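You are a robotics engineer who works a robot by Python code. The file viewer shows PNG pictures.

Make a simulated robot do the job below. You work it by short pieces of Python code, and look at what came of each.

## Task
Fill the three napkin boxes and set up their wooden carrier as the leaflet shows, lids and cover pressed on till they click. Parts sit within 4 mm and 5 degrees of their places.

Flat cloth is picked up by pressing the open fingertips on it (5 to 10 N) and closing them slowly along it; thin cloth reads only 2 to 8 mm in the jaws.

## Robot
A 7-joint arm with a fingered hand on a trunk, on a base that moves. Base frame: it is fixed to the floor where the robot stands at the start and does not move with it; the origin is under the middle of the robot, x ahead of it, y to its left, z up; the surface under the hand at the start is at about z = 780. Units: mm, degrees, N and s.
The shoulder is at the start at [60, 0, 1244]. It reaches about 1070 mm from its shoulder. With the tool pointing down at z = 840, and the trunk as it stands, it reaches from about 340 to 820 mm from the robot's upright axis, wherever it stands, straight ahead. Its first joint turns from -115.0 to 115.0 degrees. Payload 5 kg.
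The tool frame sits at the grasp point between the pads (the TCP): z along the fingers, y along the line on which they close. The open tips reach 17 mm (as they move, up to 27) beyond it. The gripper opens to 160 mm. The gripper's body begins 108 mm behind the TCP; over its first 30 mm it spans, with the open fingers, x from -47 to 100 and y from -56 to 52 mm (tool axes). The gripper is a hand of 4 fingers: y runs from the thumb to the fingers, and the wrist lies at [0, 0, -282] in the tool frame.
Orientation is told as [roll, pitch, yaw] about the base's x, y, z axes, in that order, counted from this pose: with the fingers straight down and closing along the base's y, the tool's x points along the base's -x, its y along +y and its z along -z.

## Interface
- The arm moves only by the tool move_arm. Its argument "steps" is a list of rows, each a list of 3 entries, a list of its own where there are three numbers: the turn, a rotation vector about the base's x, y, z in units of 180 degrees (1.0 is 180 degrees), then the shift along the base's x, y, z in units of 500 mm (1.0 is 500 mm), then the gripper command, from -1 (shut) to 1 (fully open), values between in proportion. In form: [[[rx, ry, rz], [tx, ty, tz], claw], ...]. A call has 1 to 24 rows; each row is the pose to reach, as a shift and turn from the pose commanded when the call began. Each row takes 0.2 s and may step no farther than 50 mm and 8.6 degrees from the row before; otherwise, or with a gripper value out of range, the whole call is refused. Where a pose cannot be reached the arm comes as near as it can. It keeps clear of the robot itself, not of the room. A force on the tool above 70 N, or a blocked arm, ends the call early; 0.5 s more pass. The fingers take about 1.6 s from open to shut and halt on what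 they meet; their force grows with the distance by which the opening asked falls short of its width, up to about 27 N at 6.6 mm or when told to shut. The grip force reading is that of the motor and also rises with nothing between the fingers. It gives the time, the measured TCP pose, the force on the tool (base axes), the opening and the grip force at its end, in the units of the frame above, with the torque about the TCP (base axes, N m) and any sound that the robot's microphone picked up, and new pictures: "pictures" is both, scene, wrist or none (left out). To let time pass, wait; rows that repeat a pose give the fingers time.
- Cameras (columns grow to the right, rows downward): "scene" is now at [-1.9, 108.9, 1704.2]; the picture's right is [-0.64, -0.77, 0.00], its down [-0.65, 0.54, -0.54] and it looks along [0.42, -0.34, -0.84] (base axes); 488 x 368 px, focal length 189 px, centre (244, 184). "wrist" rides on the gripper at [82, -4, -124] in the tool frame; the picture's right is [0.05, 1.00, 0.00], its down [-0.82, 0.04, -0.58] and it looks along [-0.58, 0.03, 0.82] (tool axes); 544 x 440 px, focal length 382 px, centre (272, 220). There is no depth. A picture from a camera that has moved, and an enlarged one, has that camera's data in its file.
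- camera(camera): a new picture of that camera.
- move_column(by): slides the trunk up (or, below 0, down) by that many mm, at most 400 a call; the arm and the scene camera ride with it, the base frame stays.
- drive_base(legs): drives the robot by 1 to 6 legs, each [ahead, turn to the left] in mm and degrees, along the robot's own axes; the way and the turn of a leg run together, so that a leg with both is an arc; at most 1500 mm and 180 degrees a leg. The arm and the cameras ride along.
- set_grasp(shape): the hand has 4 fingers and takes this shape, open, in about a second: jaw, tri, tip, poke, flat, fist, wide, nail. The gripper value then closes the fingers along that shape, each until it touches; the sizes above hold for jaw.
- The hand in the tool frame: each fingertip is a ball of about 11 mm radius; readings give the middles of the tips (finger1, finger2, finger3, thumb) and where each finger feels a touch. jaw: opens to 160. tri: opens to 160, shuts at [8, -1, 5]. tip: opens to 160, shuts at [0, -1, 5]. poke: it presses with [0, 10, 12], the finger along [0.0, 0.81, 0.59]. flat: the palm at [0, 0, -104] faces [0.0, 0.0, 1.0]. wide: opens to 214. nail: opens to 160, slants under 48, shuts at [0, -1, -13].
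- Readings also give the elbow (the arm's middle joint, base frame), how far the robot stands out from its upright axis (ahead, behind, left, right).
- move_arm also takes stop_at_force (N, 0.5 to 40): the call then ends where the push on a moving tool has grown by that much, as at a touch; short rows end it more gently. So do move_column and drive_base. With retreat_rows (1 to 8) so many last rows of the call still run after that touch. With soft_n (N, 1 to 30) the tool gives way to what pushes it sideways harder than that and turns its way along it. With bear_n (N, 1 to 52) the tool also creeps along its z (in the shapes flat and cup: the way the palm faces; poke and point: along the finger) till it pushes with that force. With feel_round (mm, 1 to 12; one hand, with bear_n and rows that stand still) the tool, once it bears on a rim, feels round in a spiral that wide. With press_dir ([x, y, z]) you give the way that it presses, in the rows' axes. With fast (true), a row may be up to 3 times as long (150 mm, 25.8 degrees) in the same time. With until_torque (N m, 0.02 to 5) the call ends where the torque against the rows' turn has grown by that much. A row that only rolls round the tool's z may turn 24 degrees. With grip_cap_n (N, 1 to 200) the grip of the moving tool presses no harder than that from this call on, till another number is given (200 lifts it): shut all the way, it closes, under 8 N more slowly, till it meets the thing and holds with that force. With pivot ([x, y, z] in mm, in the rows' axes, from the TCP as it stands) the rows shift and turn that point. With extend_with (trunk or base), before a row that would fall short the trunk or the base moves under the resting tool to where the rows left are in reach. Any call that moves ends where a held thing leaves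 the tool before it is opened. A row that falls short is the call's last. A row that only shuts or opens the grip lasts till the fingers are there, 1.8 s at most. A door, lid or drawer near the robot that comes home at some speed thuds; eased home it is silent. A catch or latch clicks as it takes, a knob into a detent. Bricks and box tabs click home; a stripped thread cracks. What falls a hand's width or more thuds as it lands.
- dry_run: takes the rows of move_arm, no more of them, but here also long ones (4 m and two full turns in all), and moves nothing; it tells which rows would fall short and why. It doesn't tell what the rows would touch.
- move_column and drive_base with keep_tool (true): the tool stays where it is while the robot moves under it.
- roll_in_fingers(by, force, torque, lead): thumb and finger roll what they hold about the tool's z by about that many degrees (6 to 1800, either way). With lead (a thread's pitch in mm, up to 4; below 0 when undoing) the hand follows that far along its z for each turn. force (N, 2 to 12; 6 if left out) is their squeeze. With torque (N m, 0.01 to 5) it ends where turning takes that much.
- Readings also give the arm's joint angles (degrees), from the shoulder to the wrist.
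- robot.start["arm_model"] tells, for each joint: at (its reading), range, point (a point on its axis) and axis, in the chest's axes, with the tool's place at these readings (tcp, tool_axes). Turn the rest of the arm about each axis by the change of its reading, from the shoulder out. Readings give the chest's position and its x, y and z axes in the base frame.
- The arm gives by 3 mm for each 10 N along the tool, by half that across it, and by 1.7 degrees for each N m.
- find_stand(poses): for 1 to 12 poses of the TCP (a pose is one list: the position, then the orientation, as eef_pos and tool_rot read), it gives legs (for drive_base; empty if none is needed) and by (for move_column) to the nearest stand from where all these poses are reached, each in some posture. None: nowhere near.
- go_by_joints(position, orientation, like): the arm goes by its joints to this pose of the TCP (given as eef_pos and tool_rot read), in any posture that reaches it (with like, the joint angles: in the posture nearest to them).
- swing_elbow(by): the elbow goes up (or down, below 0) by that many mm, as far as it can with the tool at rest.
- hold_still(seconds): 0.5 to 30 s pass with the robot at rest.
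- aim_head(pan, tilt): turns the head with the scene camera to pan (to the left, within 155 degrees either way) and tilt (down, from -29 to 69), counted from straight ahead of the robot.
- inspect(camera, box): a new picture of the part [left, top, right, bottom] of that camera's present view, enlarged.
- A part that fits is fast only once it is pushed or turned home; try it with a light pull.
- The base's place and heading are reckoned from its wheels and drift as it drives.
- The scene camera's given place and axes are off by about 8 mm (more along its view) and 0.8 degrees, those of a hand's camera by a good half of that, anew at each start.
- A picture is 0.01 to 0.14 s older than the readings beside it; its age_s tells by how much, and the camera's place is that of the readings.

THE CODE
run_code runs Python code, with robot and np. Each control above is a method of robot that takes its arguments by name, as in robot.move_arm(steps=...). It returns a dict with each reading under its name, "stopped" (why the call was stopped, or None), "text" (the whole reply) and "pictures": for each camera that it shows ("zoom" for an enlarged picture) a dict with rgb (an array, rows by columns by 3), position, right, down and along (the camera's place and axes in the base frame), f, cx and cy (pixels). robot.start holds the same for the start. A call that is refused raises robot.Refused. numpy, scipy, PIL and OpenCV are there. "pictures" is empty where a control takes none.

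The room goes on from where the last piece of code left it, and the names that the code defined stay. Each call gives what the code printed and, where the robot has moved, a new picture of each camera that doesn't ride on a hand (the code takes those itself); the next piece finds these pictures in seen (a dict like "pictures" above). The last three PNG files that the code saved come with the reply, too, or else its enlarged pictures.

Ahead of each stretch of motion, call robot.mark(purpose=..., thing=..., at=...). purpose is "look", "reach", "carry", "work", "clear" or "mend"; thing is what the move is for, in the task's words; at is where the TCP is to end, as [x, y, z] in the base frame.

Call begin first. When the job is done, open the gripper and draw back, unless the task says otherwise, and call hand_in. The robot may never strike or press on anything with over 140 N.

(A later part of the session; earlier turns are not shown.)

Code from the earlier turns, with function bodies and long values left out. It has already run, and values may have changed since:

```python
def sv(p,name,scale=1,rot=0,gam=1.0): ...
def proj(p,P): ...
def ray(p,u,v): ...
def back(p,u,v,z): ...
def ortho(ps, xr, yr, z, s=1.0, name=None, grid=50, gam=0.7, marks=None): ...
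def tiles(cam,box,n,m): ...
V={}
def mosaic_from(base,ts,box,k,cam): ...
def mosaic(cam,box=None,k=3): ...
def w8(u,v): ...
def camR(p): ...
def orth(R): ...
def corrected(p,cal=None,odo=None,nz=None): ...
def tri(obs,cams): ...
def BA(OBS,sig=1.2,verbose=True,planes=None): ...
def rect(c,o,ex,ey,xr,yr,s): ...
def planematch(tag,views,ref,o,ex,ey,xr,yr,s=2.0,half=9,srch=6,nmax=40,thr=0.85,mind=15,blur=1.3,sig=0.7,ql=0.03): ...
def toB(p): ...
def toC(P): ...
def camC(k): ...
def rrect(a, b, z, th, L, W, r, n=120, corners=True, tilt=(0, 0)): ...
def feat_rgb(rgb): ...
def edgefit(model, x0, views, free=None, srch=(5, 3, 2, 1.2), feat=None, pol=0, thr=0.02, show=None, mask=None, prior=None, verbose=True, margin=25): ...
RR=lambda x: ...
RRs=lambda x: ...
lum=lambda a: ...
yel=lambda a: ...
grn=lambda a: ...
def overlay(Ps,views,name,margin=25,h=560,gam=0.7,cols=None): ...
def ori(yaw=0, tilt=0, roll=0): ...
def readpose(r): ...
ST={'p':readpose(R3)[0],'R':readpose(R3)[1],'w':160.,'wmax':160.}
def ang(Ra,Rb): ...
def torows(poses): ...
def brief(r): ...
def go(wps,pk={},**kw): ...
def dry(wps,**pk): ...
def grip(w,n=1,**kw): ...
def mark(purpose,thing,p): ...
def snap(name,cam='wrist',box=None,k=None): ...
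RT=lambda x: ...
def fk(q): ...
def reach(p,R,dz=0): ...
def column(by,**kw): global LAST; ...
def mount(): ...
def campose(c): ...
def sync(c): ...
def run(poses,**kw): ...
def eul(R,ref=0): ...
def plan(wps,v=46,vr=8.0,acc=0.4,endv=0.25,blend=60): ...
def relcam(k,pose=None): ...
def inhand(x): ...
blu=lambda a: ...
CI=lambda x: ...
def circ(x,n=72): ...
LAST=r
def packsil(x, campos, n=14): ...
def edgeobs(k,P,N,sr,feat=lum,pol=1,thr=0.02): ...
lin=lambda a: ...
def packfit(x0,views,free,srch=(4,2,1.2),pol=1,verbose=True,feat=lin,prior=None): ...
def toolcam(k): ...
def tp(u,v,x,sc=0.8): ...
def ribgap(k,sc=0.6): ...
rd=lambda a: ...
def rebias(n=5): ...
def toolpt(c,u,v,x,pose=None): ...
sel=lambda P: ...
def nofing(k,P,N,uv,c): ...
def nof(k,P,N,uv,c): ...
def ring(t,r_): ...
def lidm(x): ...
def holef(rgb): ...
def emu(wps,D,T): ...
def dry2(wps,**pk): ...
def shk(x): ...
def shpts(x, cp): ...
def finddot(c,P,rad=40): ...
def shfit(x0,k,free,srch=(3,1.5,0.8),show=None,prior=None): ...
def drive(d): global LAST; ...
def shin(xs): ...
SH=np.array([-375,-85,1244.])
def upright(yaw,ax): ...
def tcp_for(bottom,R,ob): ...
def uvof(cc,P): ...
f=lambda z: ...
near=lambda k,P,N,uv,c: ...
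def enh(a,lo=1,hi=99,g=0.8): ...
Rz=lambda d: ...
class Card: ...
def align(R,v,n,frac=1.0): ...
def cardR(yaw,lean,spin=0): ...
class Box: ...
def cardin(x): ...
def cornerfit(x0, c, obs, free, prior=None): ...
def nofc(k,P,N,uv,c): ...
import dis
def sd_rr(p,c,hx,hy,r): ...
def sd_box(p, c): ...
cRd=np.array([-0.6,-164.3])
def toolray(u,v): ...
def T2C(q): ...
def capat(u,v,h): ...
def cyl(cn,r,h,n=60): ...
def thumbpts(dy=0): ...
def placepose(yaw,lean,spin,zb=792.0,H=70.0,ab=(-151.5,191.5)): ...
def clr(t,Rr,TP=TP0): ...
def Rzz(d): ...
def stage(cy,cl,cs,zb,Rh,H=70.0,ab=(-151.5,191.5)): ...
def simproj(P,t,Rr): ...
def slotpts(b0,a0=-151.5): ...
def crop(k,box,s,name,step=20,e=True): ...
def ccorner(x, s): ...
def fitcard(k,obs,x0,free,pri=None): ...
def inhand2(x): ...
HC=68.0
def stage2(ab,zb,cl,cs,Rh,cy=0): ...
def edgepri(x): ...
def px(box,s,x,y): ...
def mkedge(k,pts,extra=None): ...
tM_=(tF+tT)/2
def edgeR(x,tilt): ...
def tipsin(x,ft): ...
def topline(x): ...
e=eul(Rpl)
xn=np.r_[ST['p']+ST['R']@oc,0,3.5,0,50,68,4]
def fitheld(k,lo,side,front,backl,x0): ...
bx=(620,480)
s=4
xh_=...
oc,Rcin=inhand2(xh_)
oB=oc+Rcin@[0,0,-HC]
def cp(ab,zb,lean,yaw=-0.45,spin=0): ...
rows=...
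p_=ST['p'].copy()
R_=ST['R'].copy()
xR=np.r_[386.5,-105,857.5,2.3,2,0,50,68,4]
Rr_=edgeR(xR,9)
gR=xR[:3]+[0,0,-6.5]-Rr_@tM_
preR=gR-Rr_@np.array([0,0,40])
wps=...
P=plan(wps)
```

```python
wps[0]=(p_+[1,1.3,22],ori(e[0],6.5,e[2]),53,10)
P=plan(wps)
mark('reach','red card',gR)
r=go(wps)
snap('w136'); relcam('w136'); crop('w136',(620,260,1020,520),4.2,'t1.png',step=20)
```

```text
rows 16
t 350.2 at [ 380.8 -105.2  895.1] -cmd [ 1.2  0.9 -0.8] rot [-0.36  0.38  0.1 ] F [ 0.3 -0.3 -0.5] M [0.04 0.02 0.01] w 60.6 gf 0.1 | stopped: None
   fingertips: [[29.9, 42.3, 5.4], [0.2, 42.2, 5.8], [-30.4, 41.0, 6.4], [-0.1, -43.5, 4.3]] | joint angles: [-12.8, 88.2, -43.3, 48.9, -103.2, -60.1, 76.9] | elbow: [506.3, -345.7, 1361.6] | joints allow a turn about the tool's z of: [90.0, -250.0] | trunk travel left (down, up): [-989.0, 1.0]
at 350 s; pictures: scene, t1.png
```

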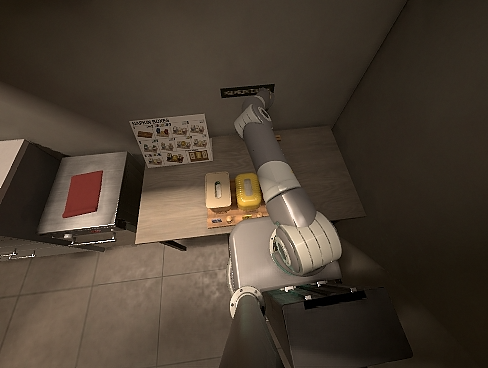

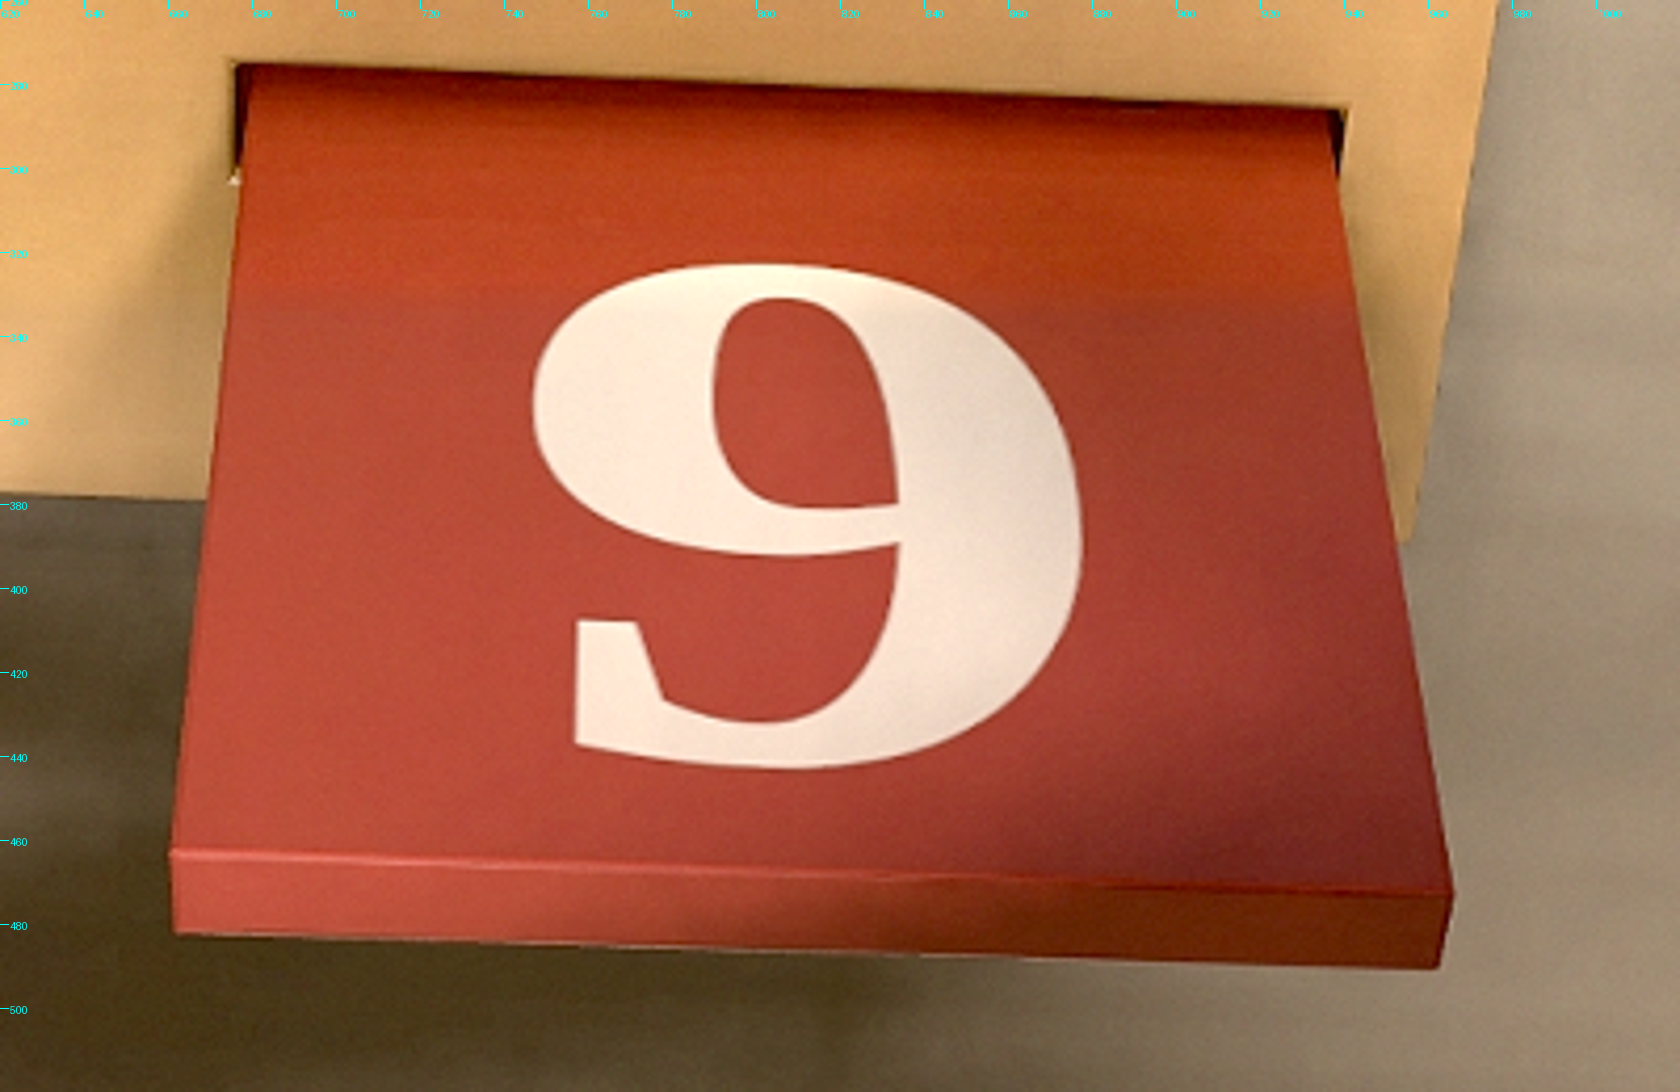

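```python
bx=(620,260); s=4.2
obs={(-1,-1,1):px(bx,s,169,850),(1,-1,1):px(bx,s,174,933),(-1,1,1):px(bx,s,1455,892),(1,1,1):px(bx,s,1439,969)}
ep=[((-1,-1),px(bx,s,252,80)),((-1,1),px(bx,s,1327,120))]
xR=fitcard('w136c',obs,xR,[0,1,2,3,4],mkedge('w136c',ep))
tF=np.array([0.2,36.5,6.9]); tT=np.array([0.0,-35.0,4.0]); tM_=(tF+tT)/2
Rr_=edgeR(xR,8.5); gR=xR[:3]+cardR(*xR[3:6])@[0,0,-6.8]-Rr_@tM_; print(gR,eul(Rr_),reach(gR,Rr_,135))
assert np.linalg.norm(gR-[385.7,-104.2,856.4])<6
mark('reach','red card',gR)
r=go([(gR,Rr_,62)],pk=dict(v=14),stop_at_force=2.5)
snap('w137'); relcam('w137'); crop('w137',(520,330,1120,670),2.8,'t1.png',step=20)
```

```text
fit [ 389.38 -104.8   855.64    2.28    5.14    0.     50.     68.      4.  ] res [ 0.9  0.3  0.6 -0.5  0.4  0.   0.3  0.2  1.8  0.7]
[ 388.1  -105.82  854.24] [2.12 8.5  2.35] 763.4703711834153
rows 5
t 352.3 at [ 388.4 -105.9  853.8] -cmd [ 0.3 -0.1 -0.4] rot [-0.43 -0.22  0.01] F [ 0.   0.3 -0.8] M [ 0.01 -0.01 -0.02] w 60.6 gf 0.0 | stopped: None
   fingertips: [[29.9, 42.3, 5.4], [0.2, 42.2, 5.8], [-30.4, 41.0, 6.4], [-0.1, -43.5, 4.3]] | joint angles: [-9.7, 95.1, -43.9, 38.7, -103.7, -60.2, 81.3] | elbow: [505.3, -365.2, 1313.2] | joints allow a turn about the tool's z of: [90.0, -260.0] | trunk travel left (down, up): [-989.0, 1.0]
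at 352 s; pictures: scene, t1.png
```

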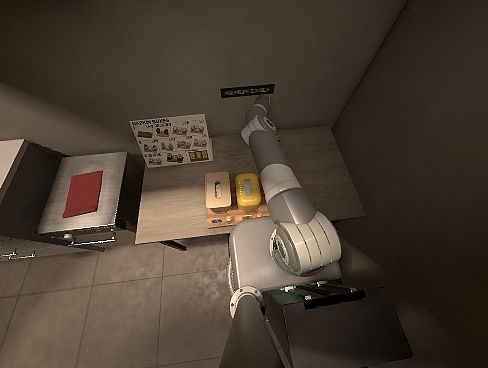

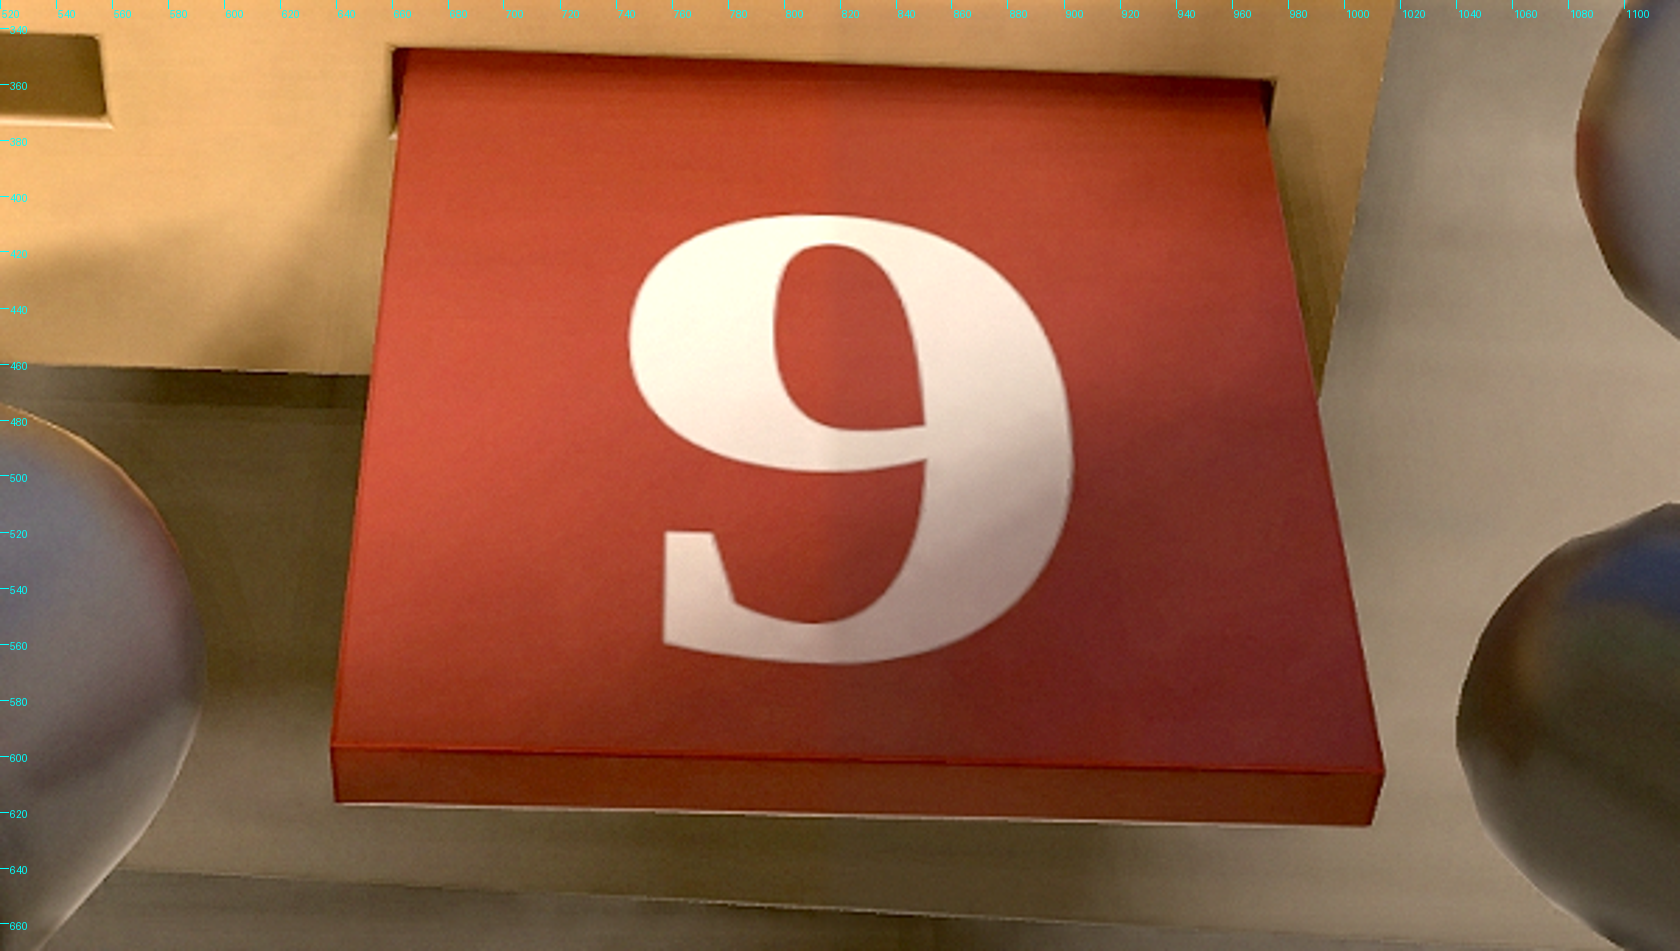

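```python
bx=(520,330); s=2.8
obs={(-1,-1,1):px(bx,s,330,744),(1,-1,1):px(bx,s,335,802),(-1,1,1):px(bx,s,1385,772),(1,1,1):px(bx,s,1370,826)}
ep=[((-1,-1),px(bx,s,408,60)),((-1,1),px(bx,s,1260,92))]
xR2=fitcard('w137c',obs,xR,[0,1,2,3,4],mkedge('w137c',ep))
print(tipsin(xR2,[LAST['fingertips'][1],LAST['fingertips'][3],(0.3,35,7),(0,-34,3.7)]))
```

```text
fit [ 390.11 -104.86  855.67    2.01    6.01    0.     50.     68.      4.  ] res [ 1.3 -0.1  0.9 -0.2  0.6 -0.1  0.1  0.5  2.7  0.9]
[array([-1.13, 41.51, -5.64]), array([ -0.18, -44.18,  -7.49]), array([-0.84, 34.37, -7.11]), array([ -0.54, -34.71,  -6.56])]
at 352 s; pictures: none, as the robot has not moved
```

```python
p_=ST['p']+np.array([0.6,0,0.4])
r=run([(p_,Rr_,58),(p_,Rr_,40)],grip_cap_n=10)
snap('w138'); relcam('w138'); crop('w138',(520,330,1120,670),2.8,'t1.png',step=20)
```

```text
t 353.8 at [ 389.5 -105.7  854.9] -cmd [0.8 0.1 0.3] rot [-0.43 -0.32  0.21] F [-0.5 -0.7  0.3] M [-0.02 -0.01  0.02] w 42.2 gf 10.0 | stopped: None
   fingertips: [[29.8, 29.6, 5.3], [-0.1, 35.9, 7.3], [-30.4, 29.0, 4.2], [-0.1, -31.8, 4.0]] | touch: [-, [0.2, 27.5, 6.0], -, [0.4, -22.6, 3.7]] | joint angles: [-9.5, 95.2, -44.0, 38.2, -103.8, -60.4, 81.6] | elbow: [502.0, -369.2, 1314.4] | joints allow a turn about the tool's z of: [90.0, -260.0] | trunk travel left (down, up): [-989.0, 1.0]
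at 354 s; pictures: scene, t1.png
```

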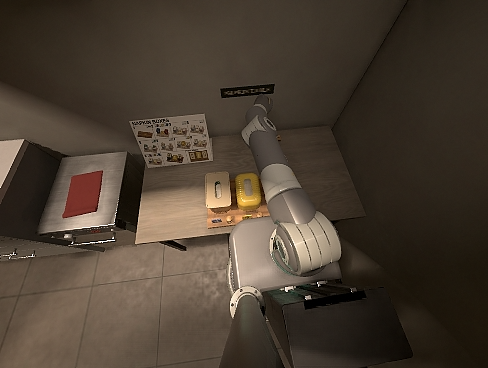

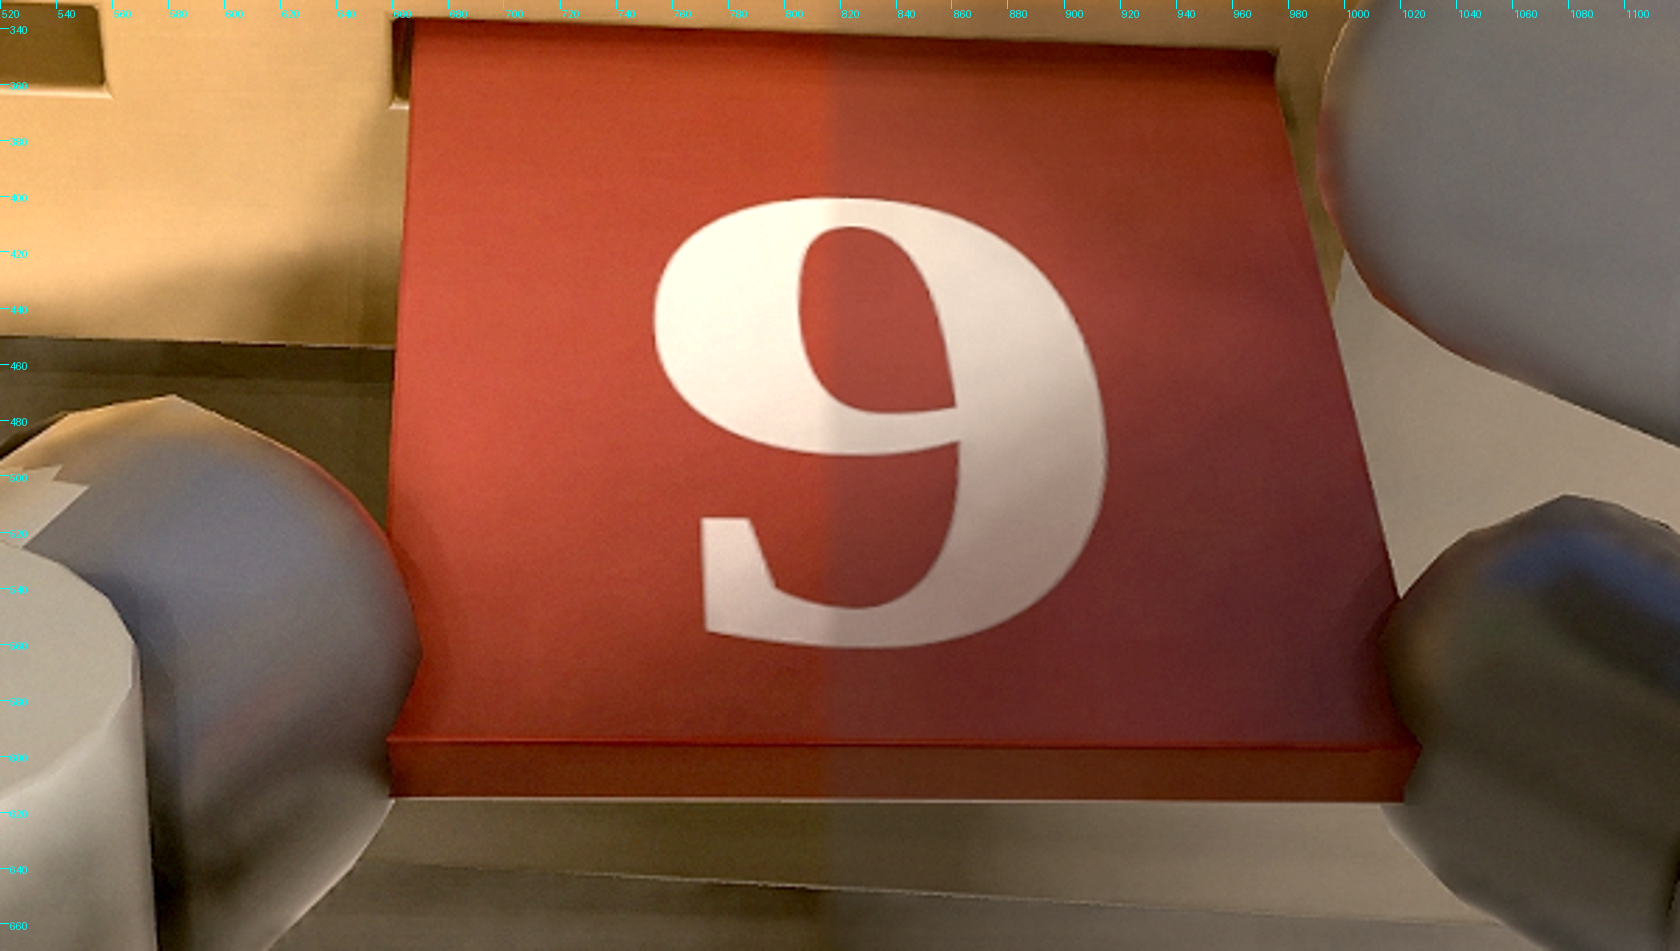

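```python
p_=ST['p'].copy()
mark('carry','red card',(-151,-139,863))
r=run([(p_+[0,-0.8,2],Rr_,40),(p_+[0.3,-1.2,7],Rr_,40),(p_+[0.8,-1.2,14],Rr_,40),(p_+[1,-1.2,24],Rr_,40),(p_+[-2,-1,38],Rr_,40)],stop_at_force=4.0)
snap('w139'); relcam('w139'); crop('w139',(520,270,1120,670),2.8,'t1.png',step=20)
dis.dis(drive)
```

```text
t 356.0 at [ 387.9 -106.4  892.4] -cmd [ 1.2  0.4 -0.2] rot [-0.34 -0.02  0.02] F [-1.2 -0.2  0.5] M [-0.    0.02 -0.02] w 42.1 gf 9.1 | stopped: None
   fingertips: [[30.7, 28.3, 4.8], [-0.1, 35.9, 7.3], [-30.0, 29.1, 6.3], [0.6, -33.3, 4.1]] | touch: [-, [-0.5, 26.9, 5.4], -, [0.4, -23.7, 4.3]] | joint angles: [-11.5, 89.9, -43.9, 44.7, -103.3, -61.8, 79.5] | elbow: [508.4, -352.9, 1346.7] | joints allow a turn about the tool's z of: [90.0, -260.0] | trunk travel left (down, up): [-989.0, 1.0]
  3           RESUME                   0

  5           LOAD_GLOBAL              0 (np)
              LOAD_ATTR                3 (array + NULL|self)
              LOAD_CONST               1 ('robot_xyh')
              LOAD_GLOBAL              4 (LAST)
              CONTAINS_OP              0
              POP_JUMP_IF_FALSE        9 (to L1)
              LOAD_GLOBAL              4 (LAST)
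              LOAD_CONST               1 ('robot_xyh')
              BINARY_SUBSCR
              JUMP_FORWARD             3 (to L2)
      L1:     BUILD_LIST               0
              LOAD_CONST               2 ((0, 0, 0))
              LIST_EXTEND              1
      L2:     CALL                     1
              STORE_FAST               1 (b0)

  6           LOAD_GLOBAL              7 (readpose + NULL)
              LOAD_GLOBAL              4 (LAST)
              CALL                     1
              UNPACK_SEQUENCE          2
              STORE_FAST_STORE_FAST   35 (p0, R0_)

  7           LOAD_GLOBAL              8 (robot)
              LOAD_ATTR               11 (drive_base + NULL|self)
              LOAD_FAST                0 (d)
              LOAD_CONST               3 (0)
              BUILD_LIST               2
              BUILD_LIST               1
              LOAD_CONST               4 (('legs',))
              CALL_KW                  1
              STORE_FAST_LOAD_FAST    68 (r, r)
              STORE_GLOBAL             2 (LAST)

  8           LOAD_GLOBAL             13 (abs + NULL)
              LOAD_GLOBAL             14 (ANG)
              CALL                     1
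              LOAD_CONST               5 (1)
              COMPARE_OP             148 (bool(>))
              POP_JUMP_IF_FALSE       28 (to L3)
              LOAD_GLOBAL              0 (np)
              LOAD_ATTR               17 (radians + NULL|self)
              LOAD_CONST               6 (-10.3)
              LOAD_GLOBAL             14 (ANG)
              BINARY_OP               10 (-)
              CALL                     1
              JUMP_FORWARD            27 (to L4)
      L3:     LOAD_GLOBAL              0 (np)
              LOAD_ATTR               17 (radians + NULL|self)
              LOAD_CONST               6 (-10.3)
              CALL                     1
              LOAD_GLOBAL             14 (ANG)
              BINARY_OP               10 (-)
      L4:     STORE_FAST               5 (h)

  9           LOAD_GLOBAL             18 (ST)
              LOAD_CONST               7 ('p')
              BINARY_SUBSCR
              LOAD_FAST                0 (d)
              LOAD_GLOBAL              0 (np)
              LOAD_ATTR                3 (array + NULL|self)
              LOAD_GLOBAL              0 (np)
              LOAD_ATTR               21 (cos + NULL|self)
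              LOAD_FAST                5 (h)
              CALL                     1
              LOAD_GLOBAL              0 (np)
              LOAD_ATTR               23 (sin + NULL|self)
              LOAD_FAST                5 (h)
              CALL                     1
              LOAD_CONST               3 (0)
              BUILD_LIST               3
              CALL                     1
              BINARY_OP                5 (*)
              BINARY_OP                0 (+)
              LOAD_GLOBAL             18 (ST)
              LOAD_CONST               7 ('p')
              STORE_SUBSCR
              LOAD_GLOBAL             24 (LOG)
              LOAD_ATTR               27 (clear + NULL|self)
              CALL                     0
              POP_TOP
              LOAD_GLOBAL             29 (brief + NULL)
              LOAD_FAST                4 (r)
              CALL                     1
              POP_TOP
              LOAD_FAST                4 (r)
              RETURN_VALUE
at 356 s; pictures: scene, t1.png
```

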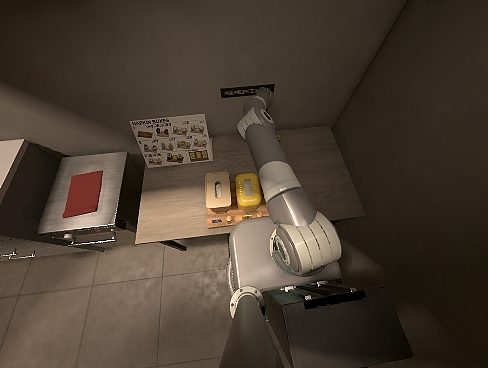

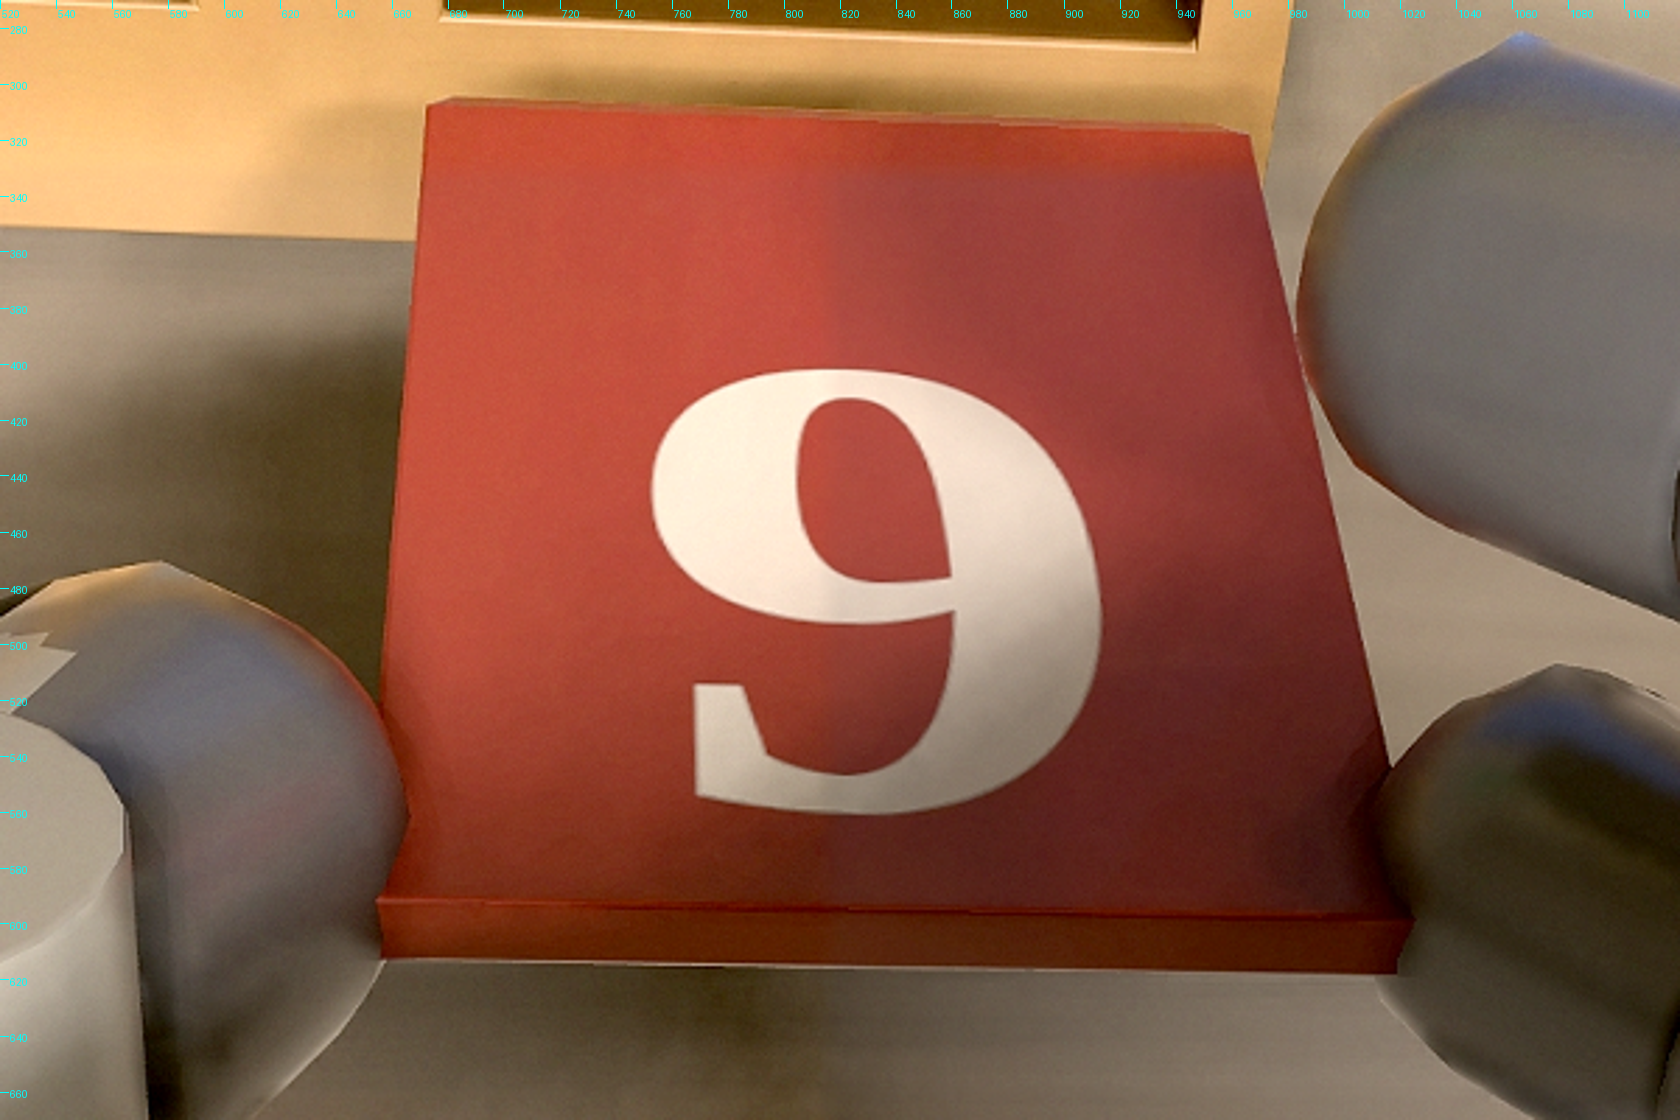

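```python
bx=(520,270); s=2.8
xn=np.r_[388,-105,894,2,4,0,50,68,4]
xh_=fitheld('w139c',[px(bx,s,426,106),px(bx,s,1251,135)],[px(bx,s,381,700),px(bx,s,1391,762)],[px(bx,s,420,899),px(bx,s,1380,916)],[px(bx,s,420,959),px(bx,s,1380,973)],xn)
print(tipsin(xh_,[LAST['fingertips'][1],LAST['fingertips'][3]]))
oc,Rcin=inhand2(xh_); oB=oc+Rcin@[0,0,-HC]; print(eul(cardR(0,0,0)@Rcin.T))
snap('s140','scene')
ortho(camC('s140'),(-1100,-100),(-800,600),0,0.9,'t1.png',100)
```

```text
fit [ 386.74 -104.42  894.96    2.35    4.1    -0.43   50.     68.      4.  ] res [ 1.1 -0.  -1.1 -0.2  0.5 -0.5  0.1  0.2 -0.1 -0.5]
[array([ 1.55, 33.83, -7.72]), array([  0.51, -35.44,  -8.06])]
[-0.33 12.6   2.81]
at 356 s; pictures: t1.png
```

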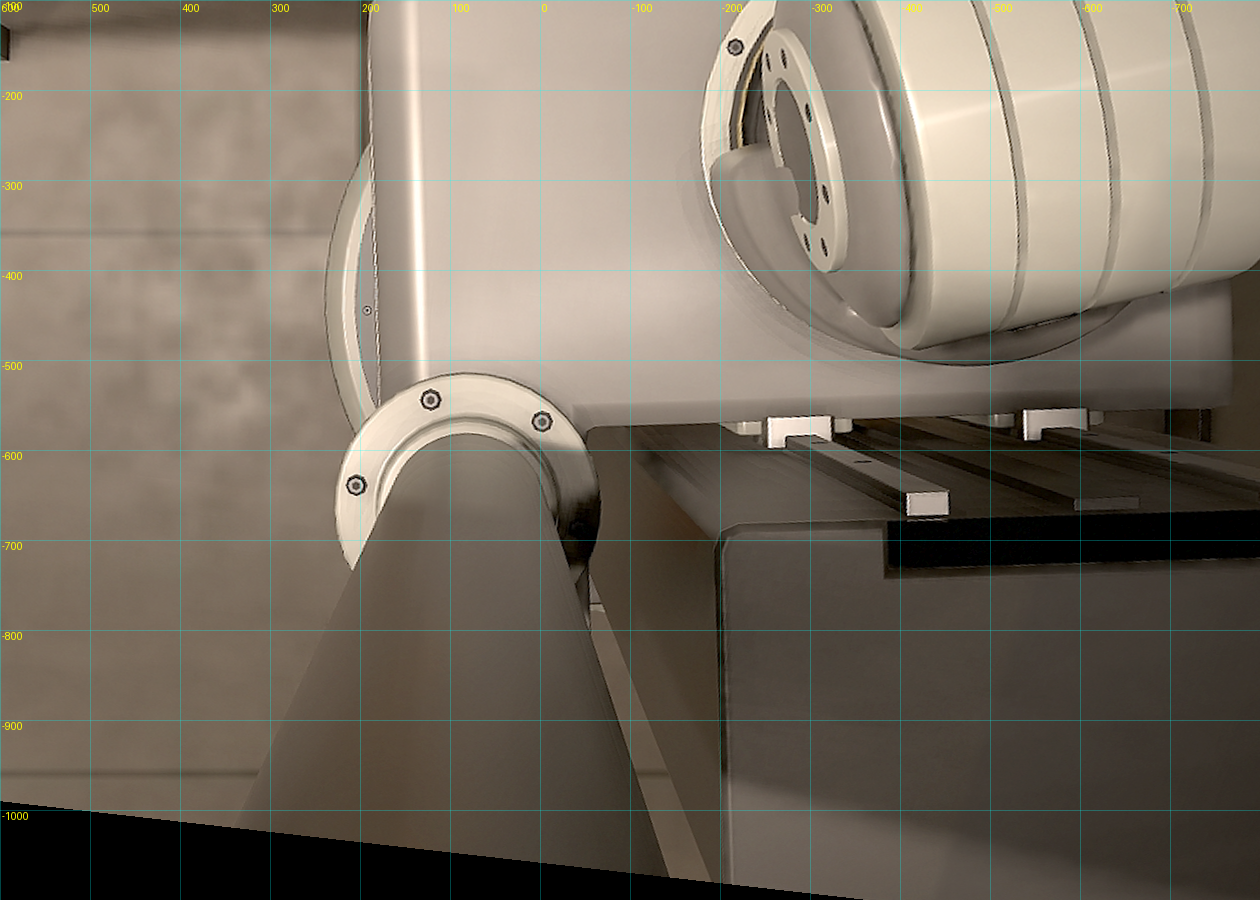

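```python
r=drive(-80)
SH=SH+np.array([-80,0,0]); print(ST['p'],readpose(r)[0],eul(readpose(r)[1]),eul(ST['R']))
Rhv=cardR(-0.4,2.0,0)@Rcin.T; e=eul(Rhv)
hov=np.array([-152,-139,812.4+10])-Rhv@oB; print(hov,e,reach(hov,Rhv,135))
wps=[((215,-118,975),None,None,50),((130,-130,1010),ori(e[0],5,e[2]),None,60),((-160,-139,1012),ori(e[0],-2,e[2]),None,40),((-160,-140,945),ori(e[0],3.5,e[2]),None,20),(hov,Rhv,None)]
P=plan(wps)
for p_,R_,w_ in P: print(p_.round(0),eul(R_).round(1),(p_+R_@oB).round(0),round(reach(p_,R_,135)),round(min(sd_box(p_+R_@np.array(q),cRd) for q in [(-44,45,-5),(-44,45,-28),(-45,70,-50),(-47,0,-110),(-41,29,5),(-30,29,16),oB+[0,0,3]]),1))
dry(wps)
```

```text
t 357.6 at [ 306.6 -109.1  893.3] -cmd [-0.1  0.5  0.7] rot [-0.34 -0.02  0.02] F [ 0.2 -0.9 -0.5] M [-0.03 -0.02  0.01] w 41.8 gf 4.6 | stopped: None
   fingertips: [[30.2, 29.3, 5.5], [-0.1, 35.9, 7.3], [-29.7, 27.3, 5.9], [-0.1, -33.3, 3.7]] | touch: [-, [0.2, 26.6, 7.7], -, [-0.5, -23.4, 5.6]] | joint angles: [-11.4, 90.0, -43.9, 44.6, -103.3, -61.8, 79.5] | elbow: [428.2, -341.1, 1349.1] | trunk travel left (down, up): [-987.0, 3.0]
[ 306.75 -109.6   892.64] [ 306.61 -109.06  893.3 ] [2.19 8.5  2.  ] [2.12 8.5  2.35]
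[-149.69 -141.39  888.02] [-0.73 10.6   2.8 ] 338.91200200328797
[ 294. -111.  904.] [2.1 8.5 2.3] [ 289. -109.  839.] 735 190.6
[ 268. -113.  928.] [2.1 8.5 2.3] [ 263. -111.  862.] 704 164.6
[ 235. -116.  956.] [2.  8.4 2.4] [ 230. -115.  890.] 667 131.5
[ 199. -120.  980.] [1.5 7.7 2.5] [ 193. -119.  914.] 630 91.7
[ 159. -126.  997.] [0.3 6.2 2.6] [ 152. -124.  932.] 595 50.8
[ 117. -130. 1007.] [-0.5  4.8  2.8] [ 108. -127.  942.] 559 17.8
[  74. -132. 1010.] [-0.7  3.6  2.8] [  63. -129.  946.] 521 20.0
[  30. -133. 1011.] [-0.7  2.6  2.8] [  19. -131.  946.] 484 20.5
[ -14. -134. 1011.] [-0.7  1.5  2.8] [ -26. -132.  947.] 447 21.1
[ -57. -136. 1011.] [-0.7  0.5  2.8] [ -71. -133.  947.] 410 21.6
[-101. -137. 1012.] [-0.7 -0.6  2.8] [-116. -135.  948.] 373 25.6
[-144. -139. 1007.] [-0.7 -1.2  2.8] [-160. -136.  944.] 336 59.4
[-160. -140.  970.] [-0.7  1.4  2.8] [-173. -137.  906.] 322 43.6
[-157. -140.  927.] [-0.7  5.8  2.8] [-164. -138.  861.] 327 14.3
[-152. -141.  899.] [-0.7  9.3  2.8] [-155. -139.  833.] 335 11.3
[-150. -141.  888.] [-0.7 10.6  2.8] [-152. -139.  822.] 339 9.4
16 rows: every row is in reach
fingertips at the last pose, as now bent (base frame): [[307.0, -404.0, 879.0], [338.0, -404.0, 883.0], [365.0, -418.0, 889.0], [322.0, -472.0, 883.0]]
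at 358 s; pictures: scene
```

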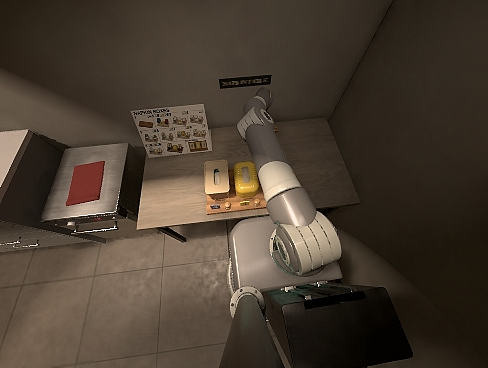

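```python
r=go(wps)
snap('w141'); relcam('w141'); sv(V['w141'],'w.png',0.8,0,0.75); crop('w141',(620,230,1020,400),4,'t1.png',step=20); crop('w141',(620,480,1060,640),4,'t2.png',step=20)
```

```text
rows 16
t 361.4 at [-150.2 -142.   888.2] -cmd [-0.5 -0.6  0.2] rot [-0.39  0.2  -0.25] F [0.1 0.2 0. ] M [-0.02 -0.    0.  ] w 42.2 gf 8.5 | stopped: None
   fingertips: [[29.7, 29.7, 6.2], [-0.4, 35.4, 6.9], [-29.6, 29.7, 6.7], [-0.1, -33.3, 3.7]] | touch: [-, [-0.3, 26.6, 5.9], -, [-0.5, -23.1, 5.9]] | joint angles: [-23.0, 68.2, -31.7, 140.4, -27.9, -53.4, -25.4] | elbow: [409.1, -259.2, 1489.8] | joints allow a turn about the tool's z of: [360.0, -140.0] | trunk travel left (down, up): [-987.0, 3.0]
at 361 s; pictures: scene, w.png, t1.png, t2.png
```

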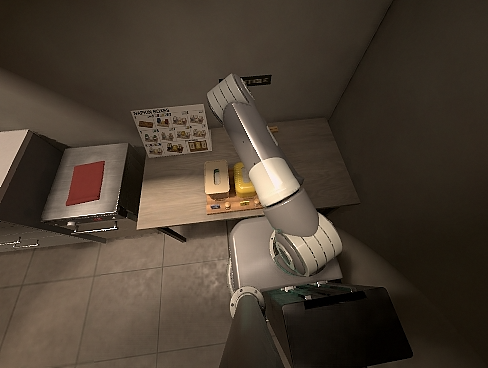

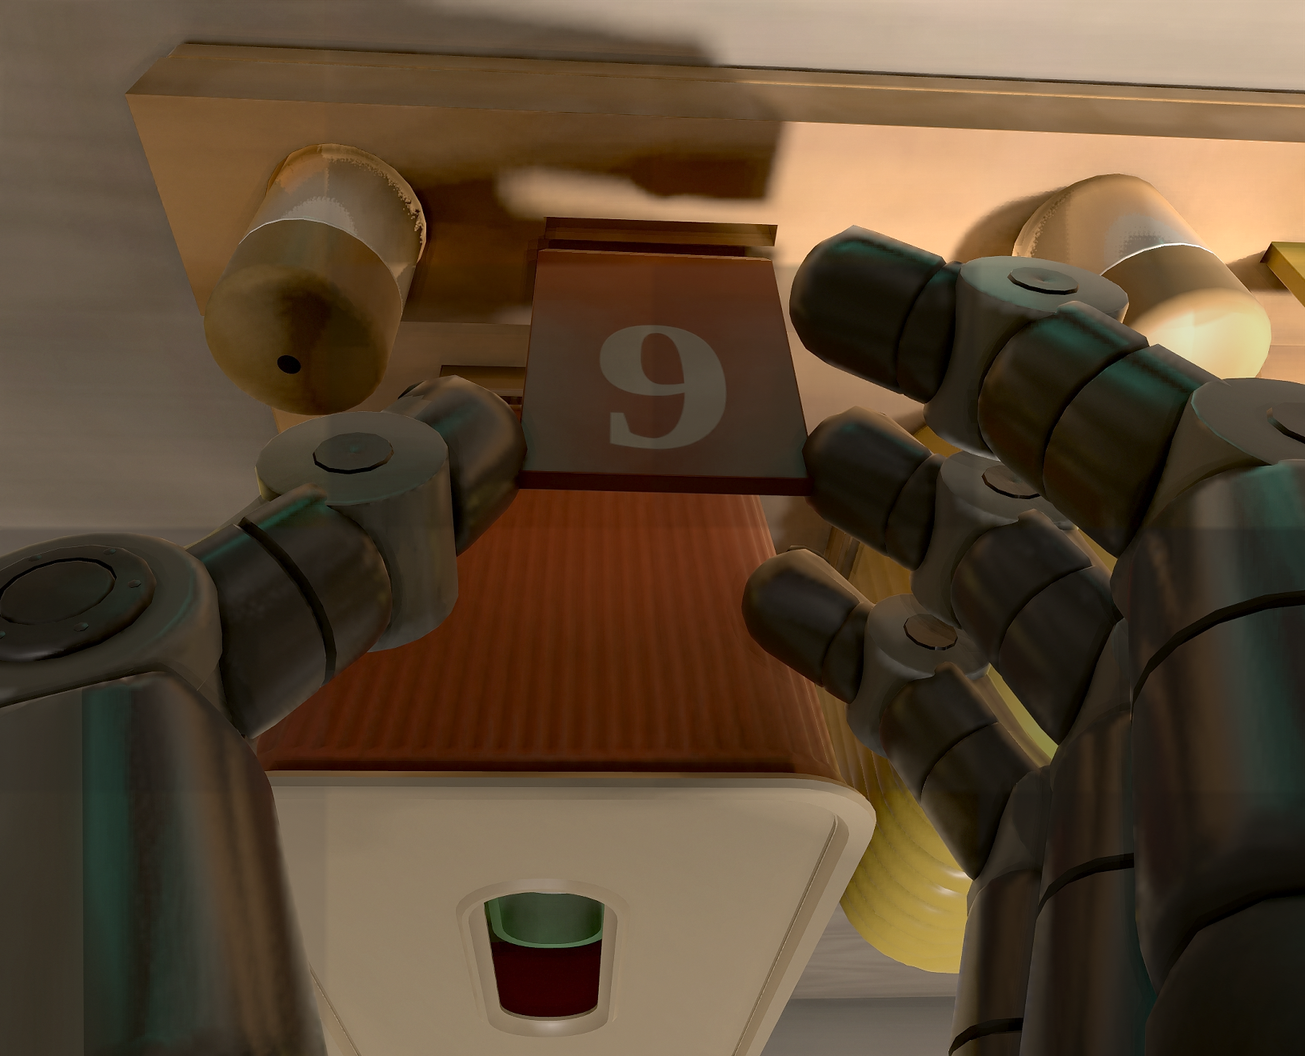

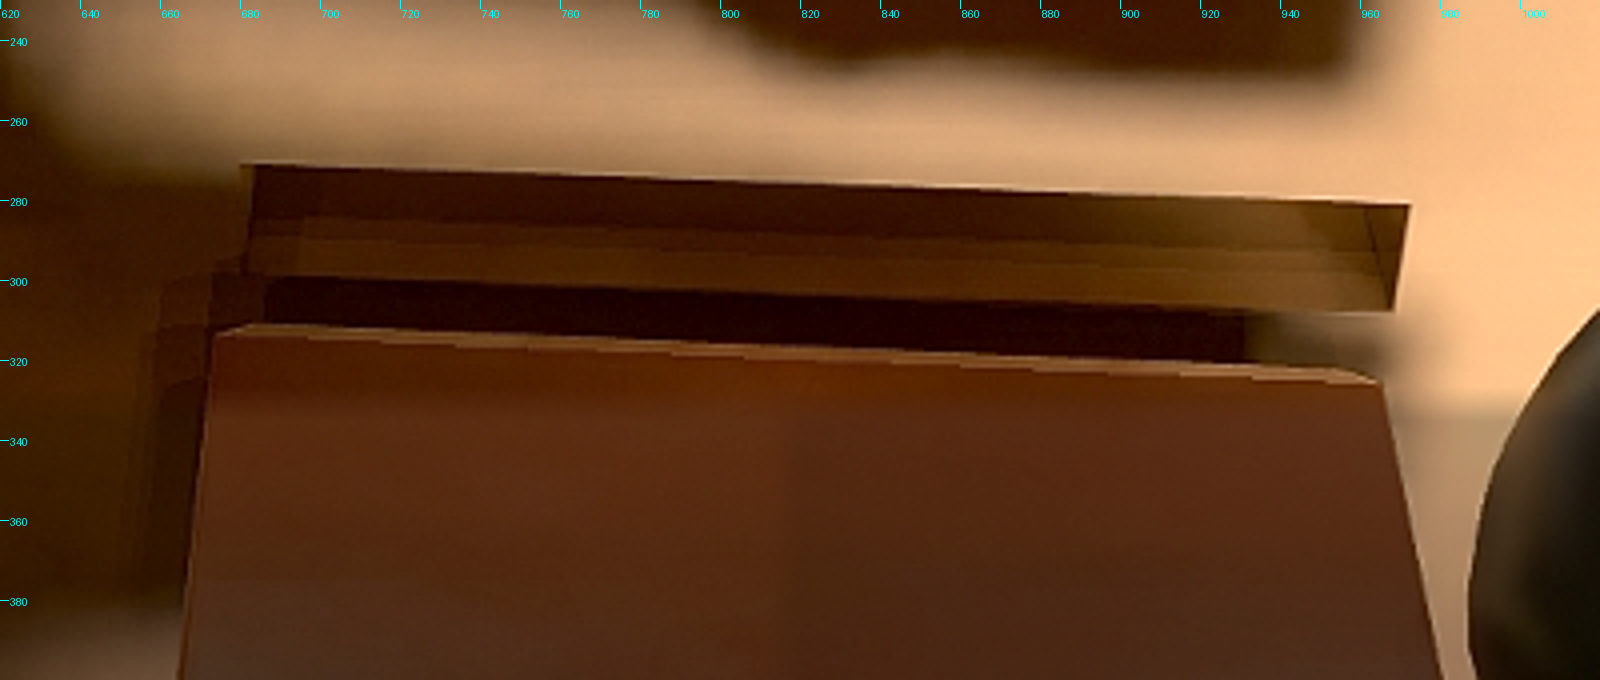

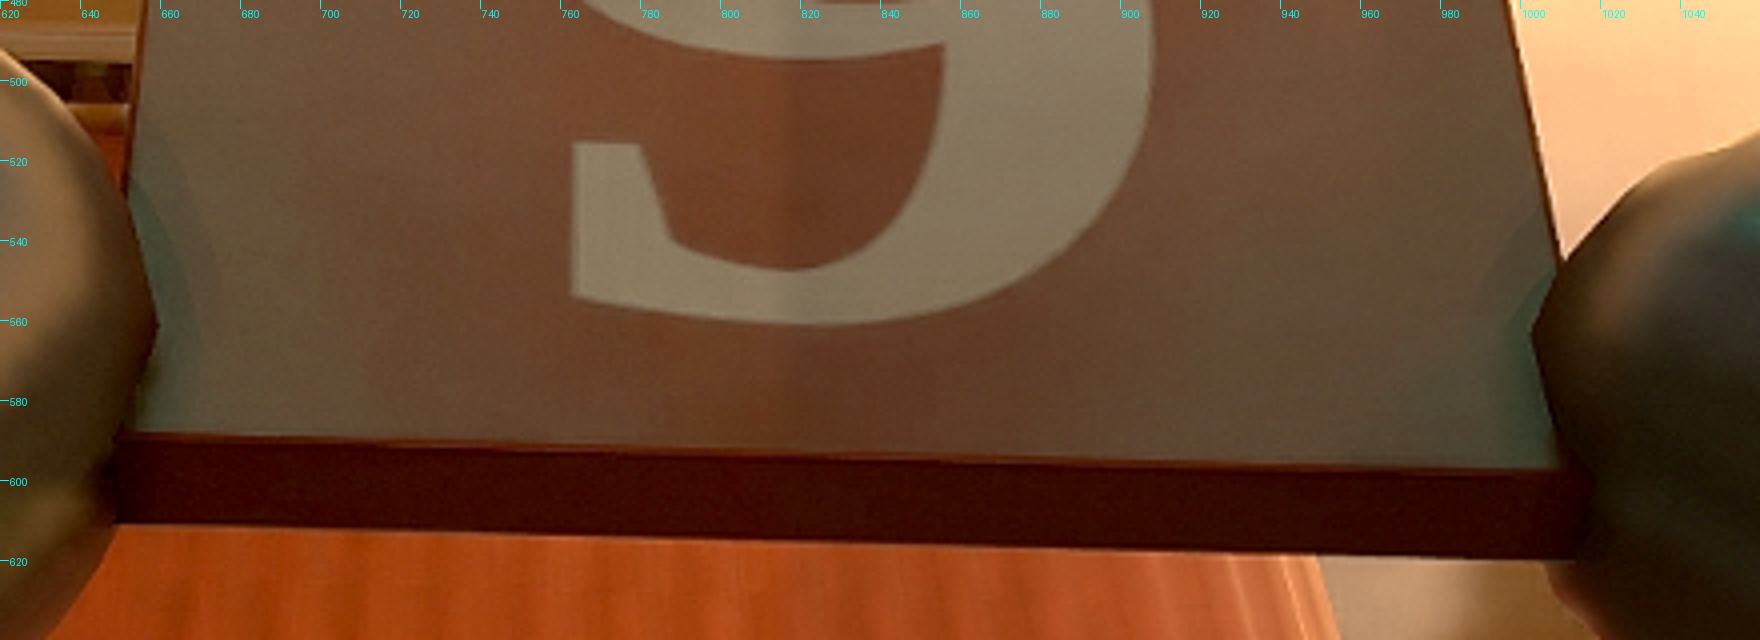

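```python
cc=camC('w141c'); bx=(620,480); s=4
for z in (810.5,812.4,814,815.5): 
    S=np.array([back(cc,u,v,z) for u,v in [(680,271),(973,281),(680.7,299.2),(968.8,307.8)]]); print(z,S[:,:2].round(2).tolist(),S.mean(0).round(2),np.linalg.norm(S[0]-S[1]).round(2),np.linalg.norm(S[2]-S[3]).round(2))
xn=np.r_[ST['p']+ST['R']@oc,0,2,0,50,68,4]
xh_=fitheld('w141c',[(674,314),(965.3,325.8)],[px(bx,s,124,180),px(bx,s,1563,258)],[px(bx,s,160,434),px(bx,s,1540,469)],[px(bx,s,160,525),px(bx,s,1540,559)],xn)
print([ccorner(xh_,q).round(2) for q in [(-1,-1,0),(-1,1,0),(0,0,0)]])
print(tipsin(xh_,[LAST['fingertips'][1],LAST['fingertips'][3]]))
for z in (820,821.5,823):
    S=np.array([back(cc,u,v,z) for u,v in [(674,314),(965.3,325.8)]]); print(z,S[:,:2].round(2).tolist(),np.linalg.norm(S[0]-S[1]).round(2))
```

```text
810.5 [[-154.66, -163.34], [-154.45, -111.17], [-149.26, -163.38], [-149.21, -111.14]] [-151.9  -137.26  810.5 ] 52.17 52.24
812.4 [[-155.64, -163.23], [-155.44, -111.58], [-150.3, -163.27], [-150.25, -111.55]] [-152.91 -137.41  812.4 ] 51.65 51.72
814 [[-156.47, -163.13], [-156.27, -111.93], [-151.18, -163.18], [-151.12, -111.9]] [-153.76 -137.53  814.  ] 51.21 51.28
815.5 [[-157.25, -163.05], [-157.05, -112.25], [-152.0, -163.09], [-151.94, -112.22]] [-154.56 -137.65  815.5 ] 50.8 50.87
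fit [-149.16 -139.9   889.81   -0.28    1.      0.85   50.     68.      4.  ] res [ 0.5  0.1 -0.6 -0.1  0.4 -0.4 -0.4 -0.6  0.5  0.4]
[array([-152.48, -163.87,  821.49]), array([-152.22, -113.88,  822.23]), array([-150.35, -138.89,  821.83])]
[array([ 1.22, 34.08, -7.28]), array([  0.42, -34.68,  -6.48])]
820 [[-151.65, -164.06], [-150.95, -113.3]] 50.77
821.5 [[-152.49, -163.96], [-151.8, -113.62]] 50.35
823 [[-153.33, -163.87], [-152.64, -113.94]] 49.93
at 361 s; pictures: none, as the robot has not moved
```

```python
oc,Rcin=inhand2(xh_); oB=oc+Rcin@[0,0,-HC]
ab=(-153.1,-137.4)
rows=[(*cp(ab,818.5,0.8,-0.2),40),(*cp(ab,814,0.5,-0.2),40),(*cp(ab,809,0.3,-0.2),40),(*cp(ab,803,0,-0.2),40),(*cp(ab,797.5,0,-0.2),40),(*cp(ab,793,0,-0.2),40)]
print([(q[0].round(1).tolist(),round(reach(q[0],q[1],135))) for q in rows])
mark('carry','red card',rows[-2][0])
r=run(rows,stop_at_force=2.5)
snap('w142'); relcam('w142'); crop('w142',(320,200,1120,700),2.1,'t1.png',step=20); print(ST['p']+ST['R']@oB)
```

```text
[([-152.7, -138.9, 884.7], 337), ([-153.0, -138.9, 880.2], 339), ([-153.2, -138.9, 875.2], 341), ([-153.6, -138.9, 869.2], 344), ([-153.6, -138.9, 863.7], 348), ([-153.6, -138.9, 859.2], 351)]
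t 363.4 at [-151.9 -138.6  863. ] -cmd [ 1.7  0.4 -0. ] rot [-0.23  0.21  0.22] F [-0.9 -1.3 -0.1] M [-0.02 -0.02 -0.02] w 42.2 gf 3.9 | stopped: stopped in row 6: the force on the tool changed by as much as was asked; the commanded pose now lies on the row's line, as far along as the tool got
   fingertips: [[29.6, 29.5, 6.0], [0.0, 34.1, 5.7], [-29.6, 29.7, 6.7], [0.2, -34.7, 4.4]] | touch: [-, [0.5, 25.7, 5.9], -, [-0.3, -24.0, 4.5]] | joint angles: [-23.5, 72.9, -29.2, 138.7, -20.8, -55.9, -27.8] | elbow: [417.4, -254.2, 1457.5] | joints allow a turn about the tool's z of: [360.0, -120.0] | trunk travel left (down, up): [-987.0, 3.0] | stopped in row 6: the force on the tool changed by as much as was asked; the commanded pose now lies on the row's line, as far along as the tool got
[-153.1 -137.4  796.8]
at 363 s; pictures: scene, t1.png
```

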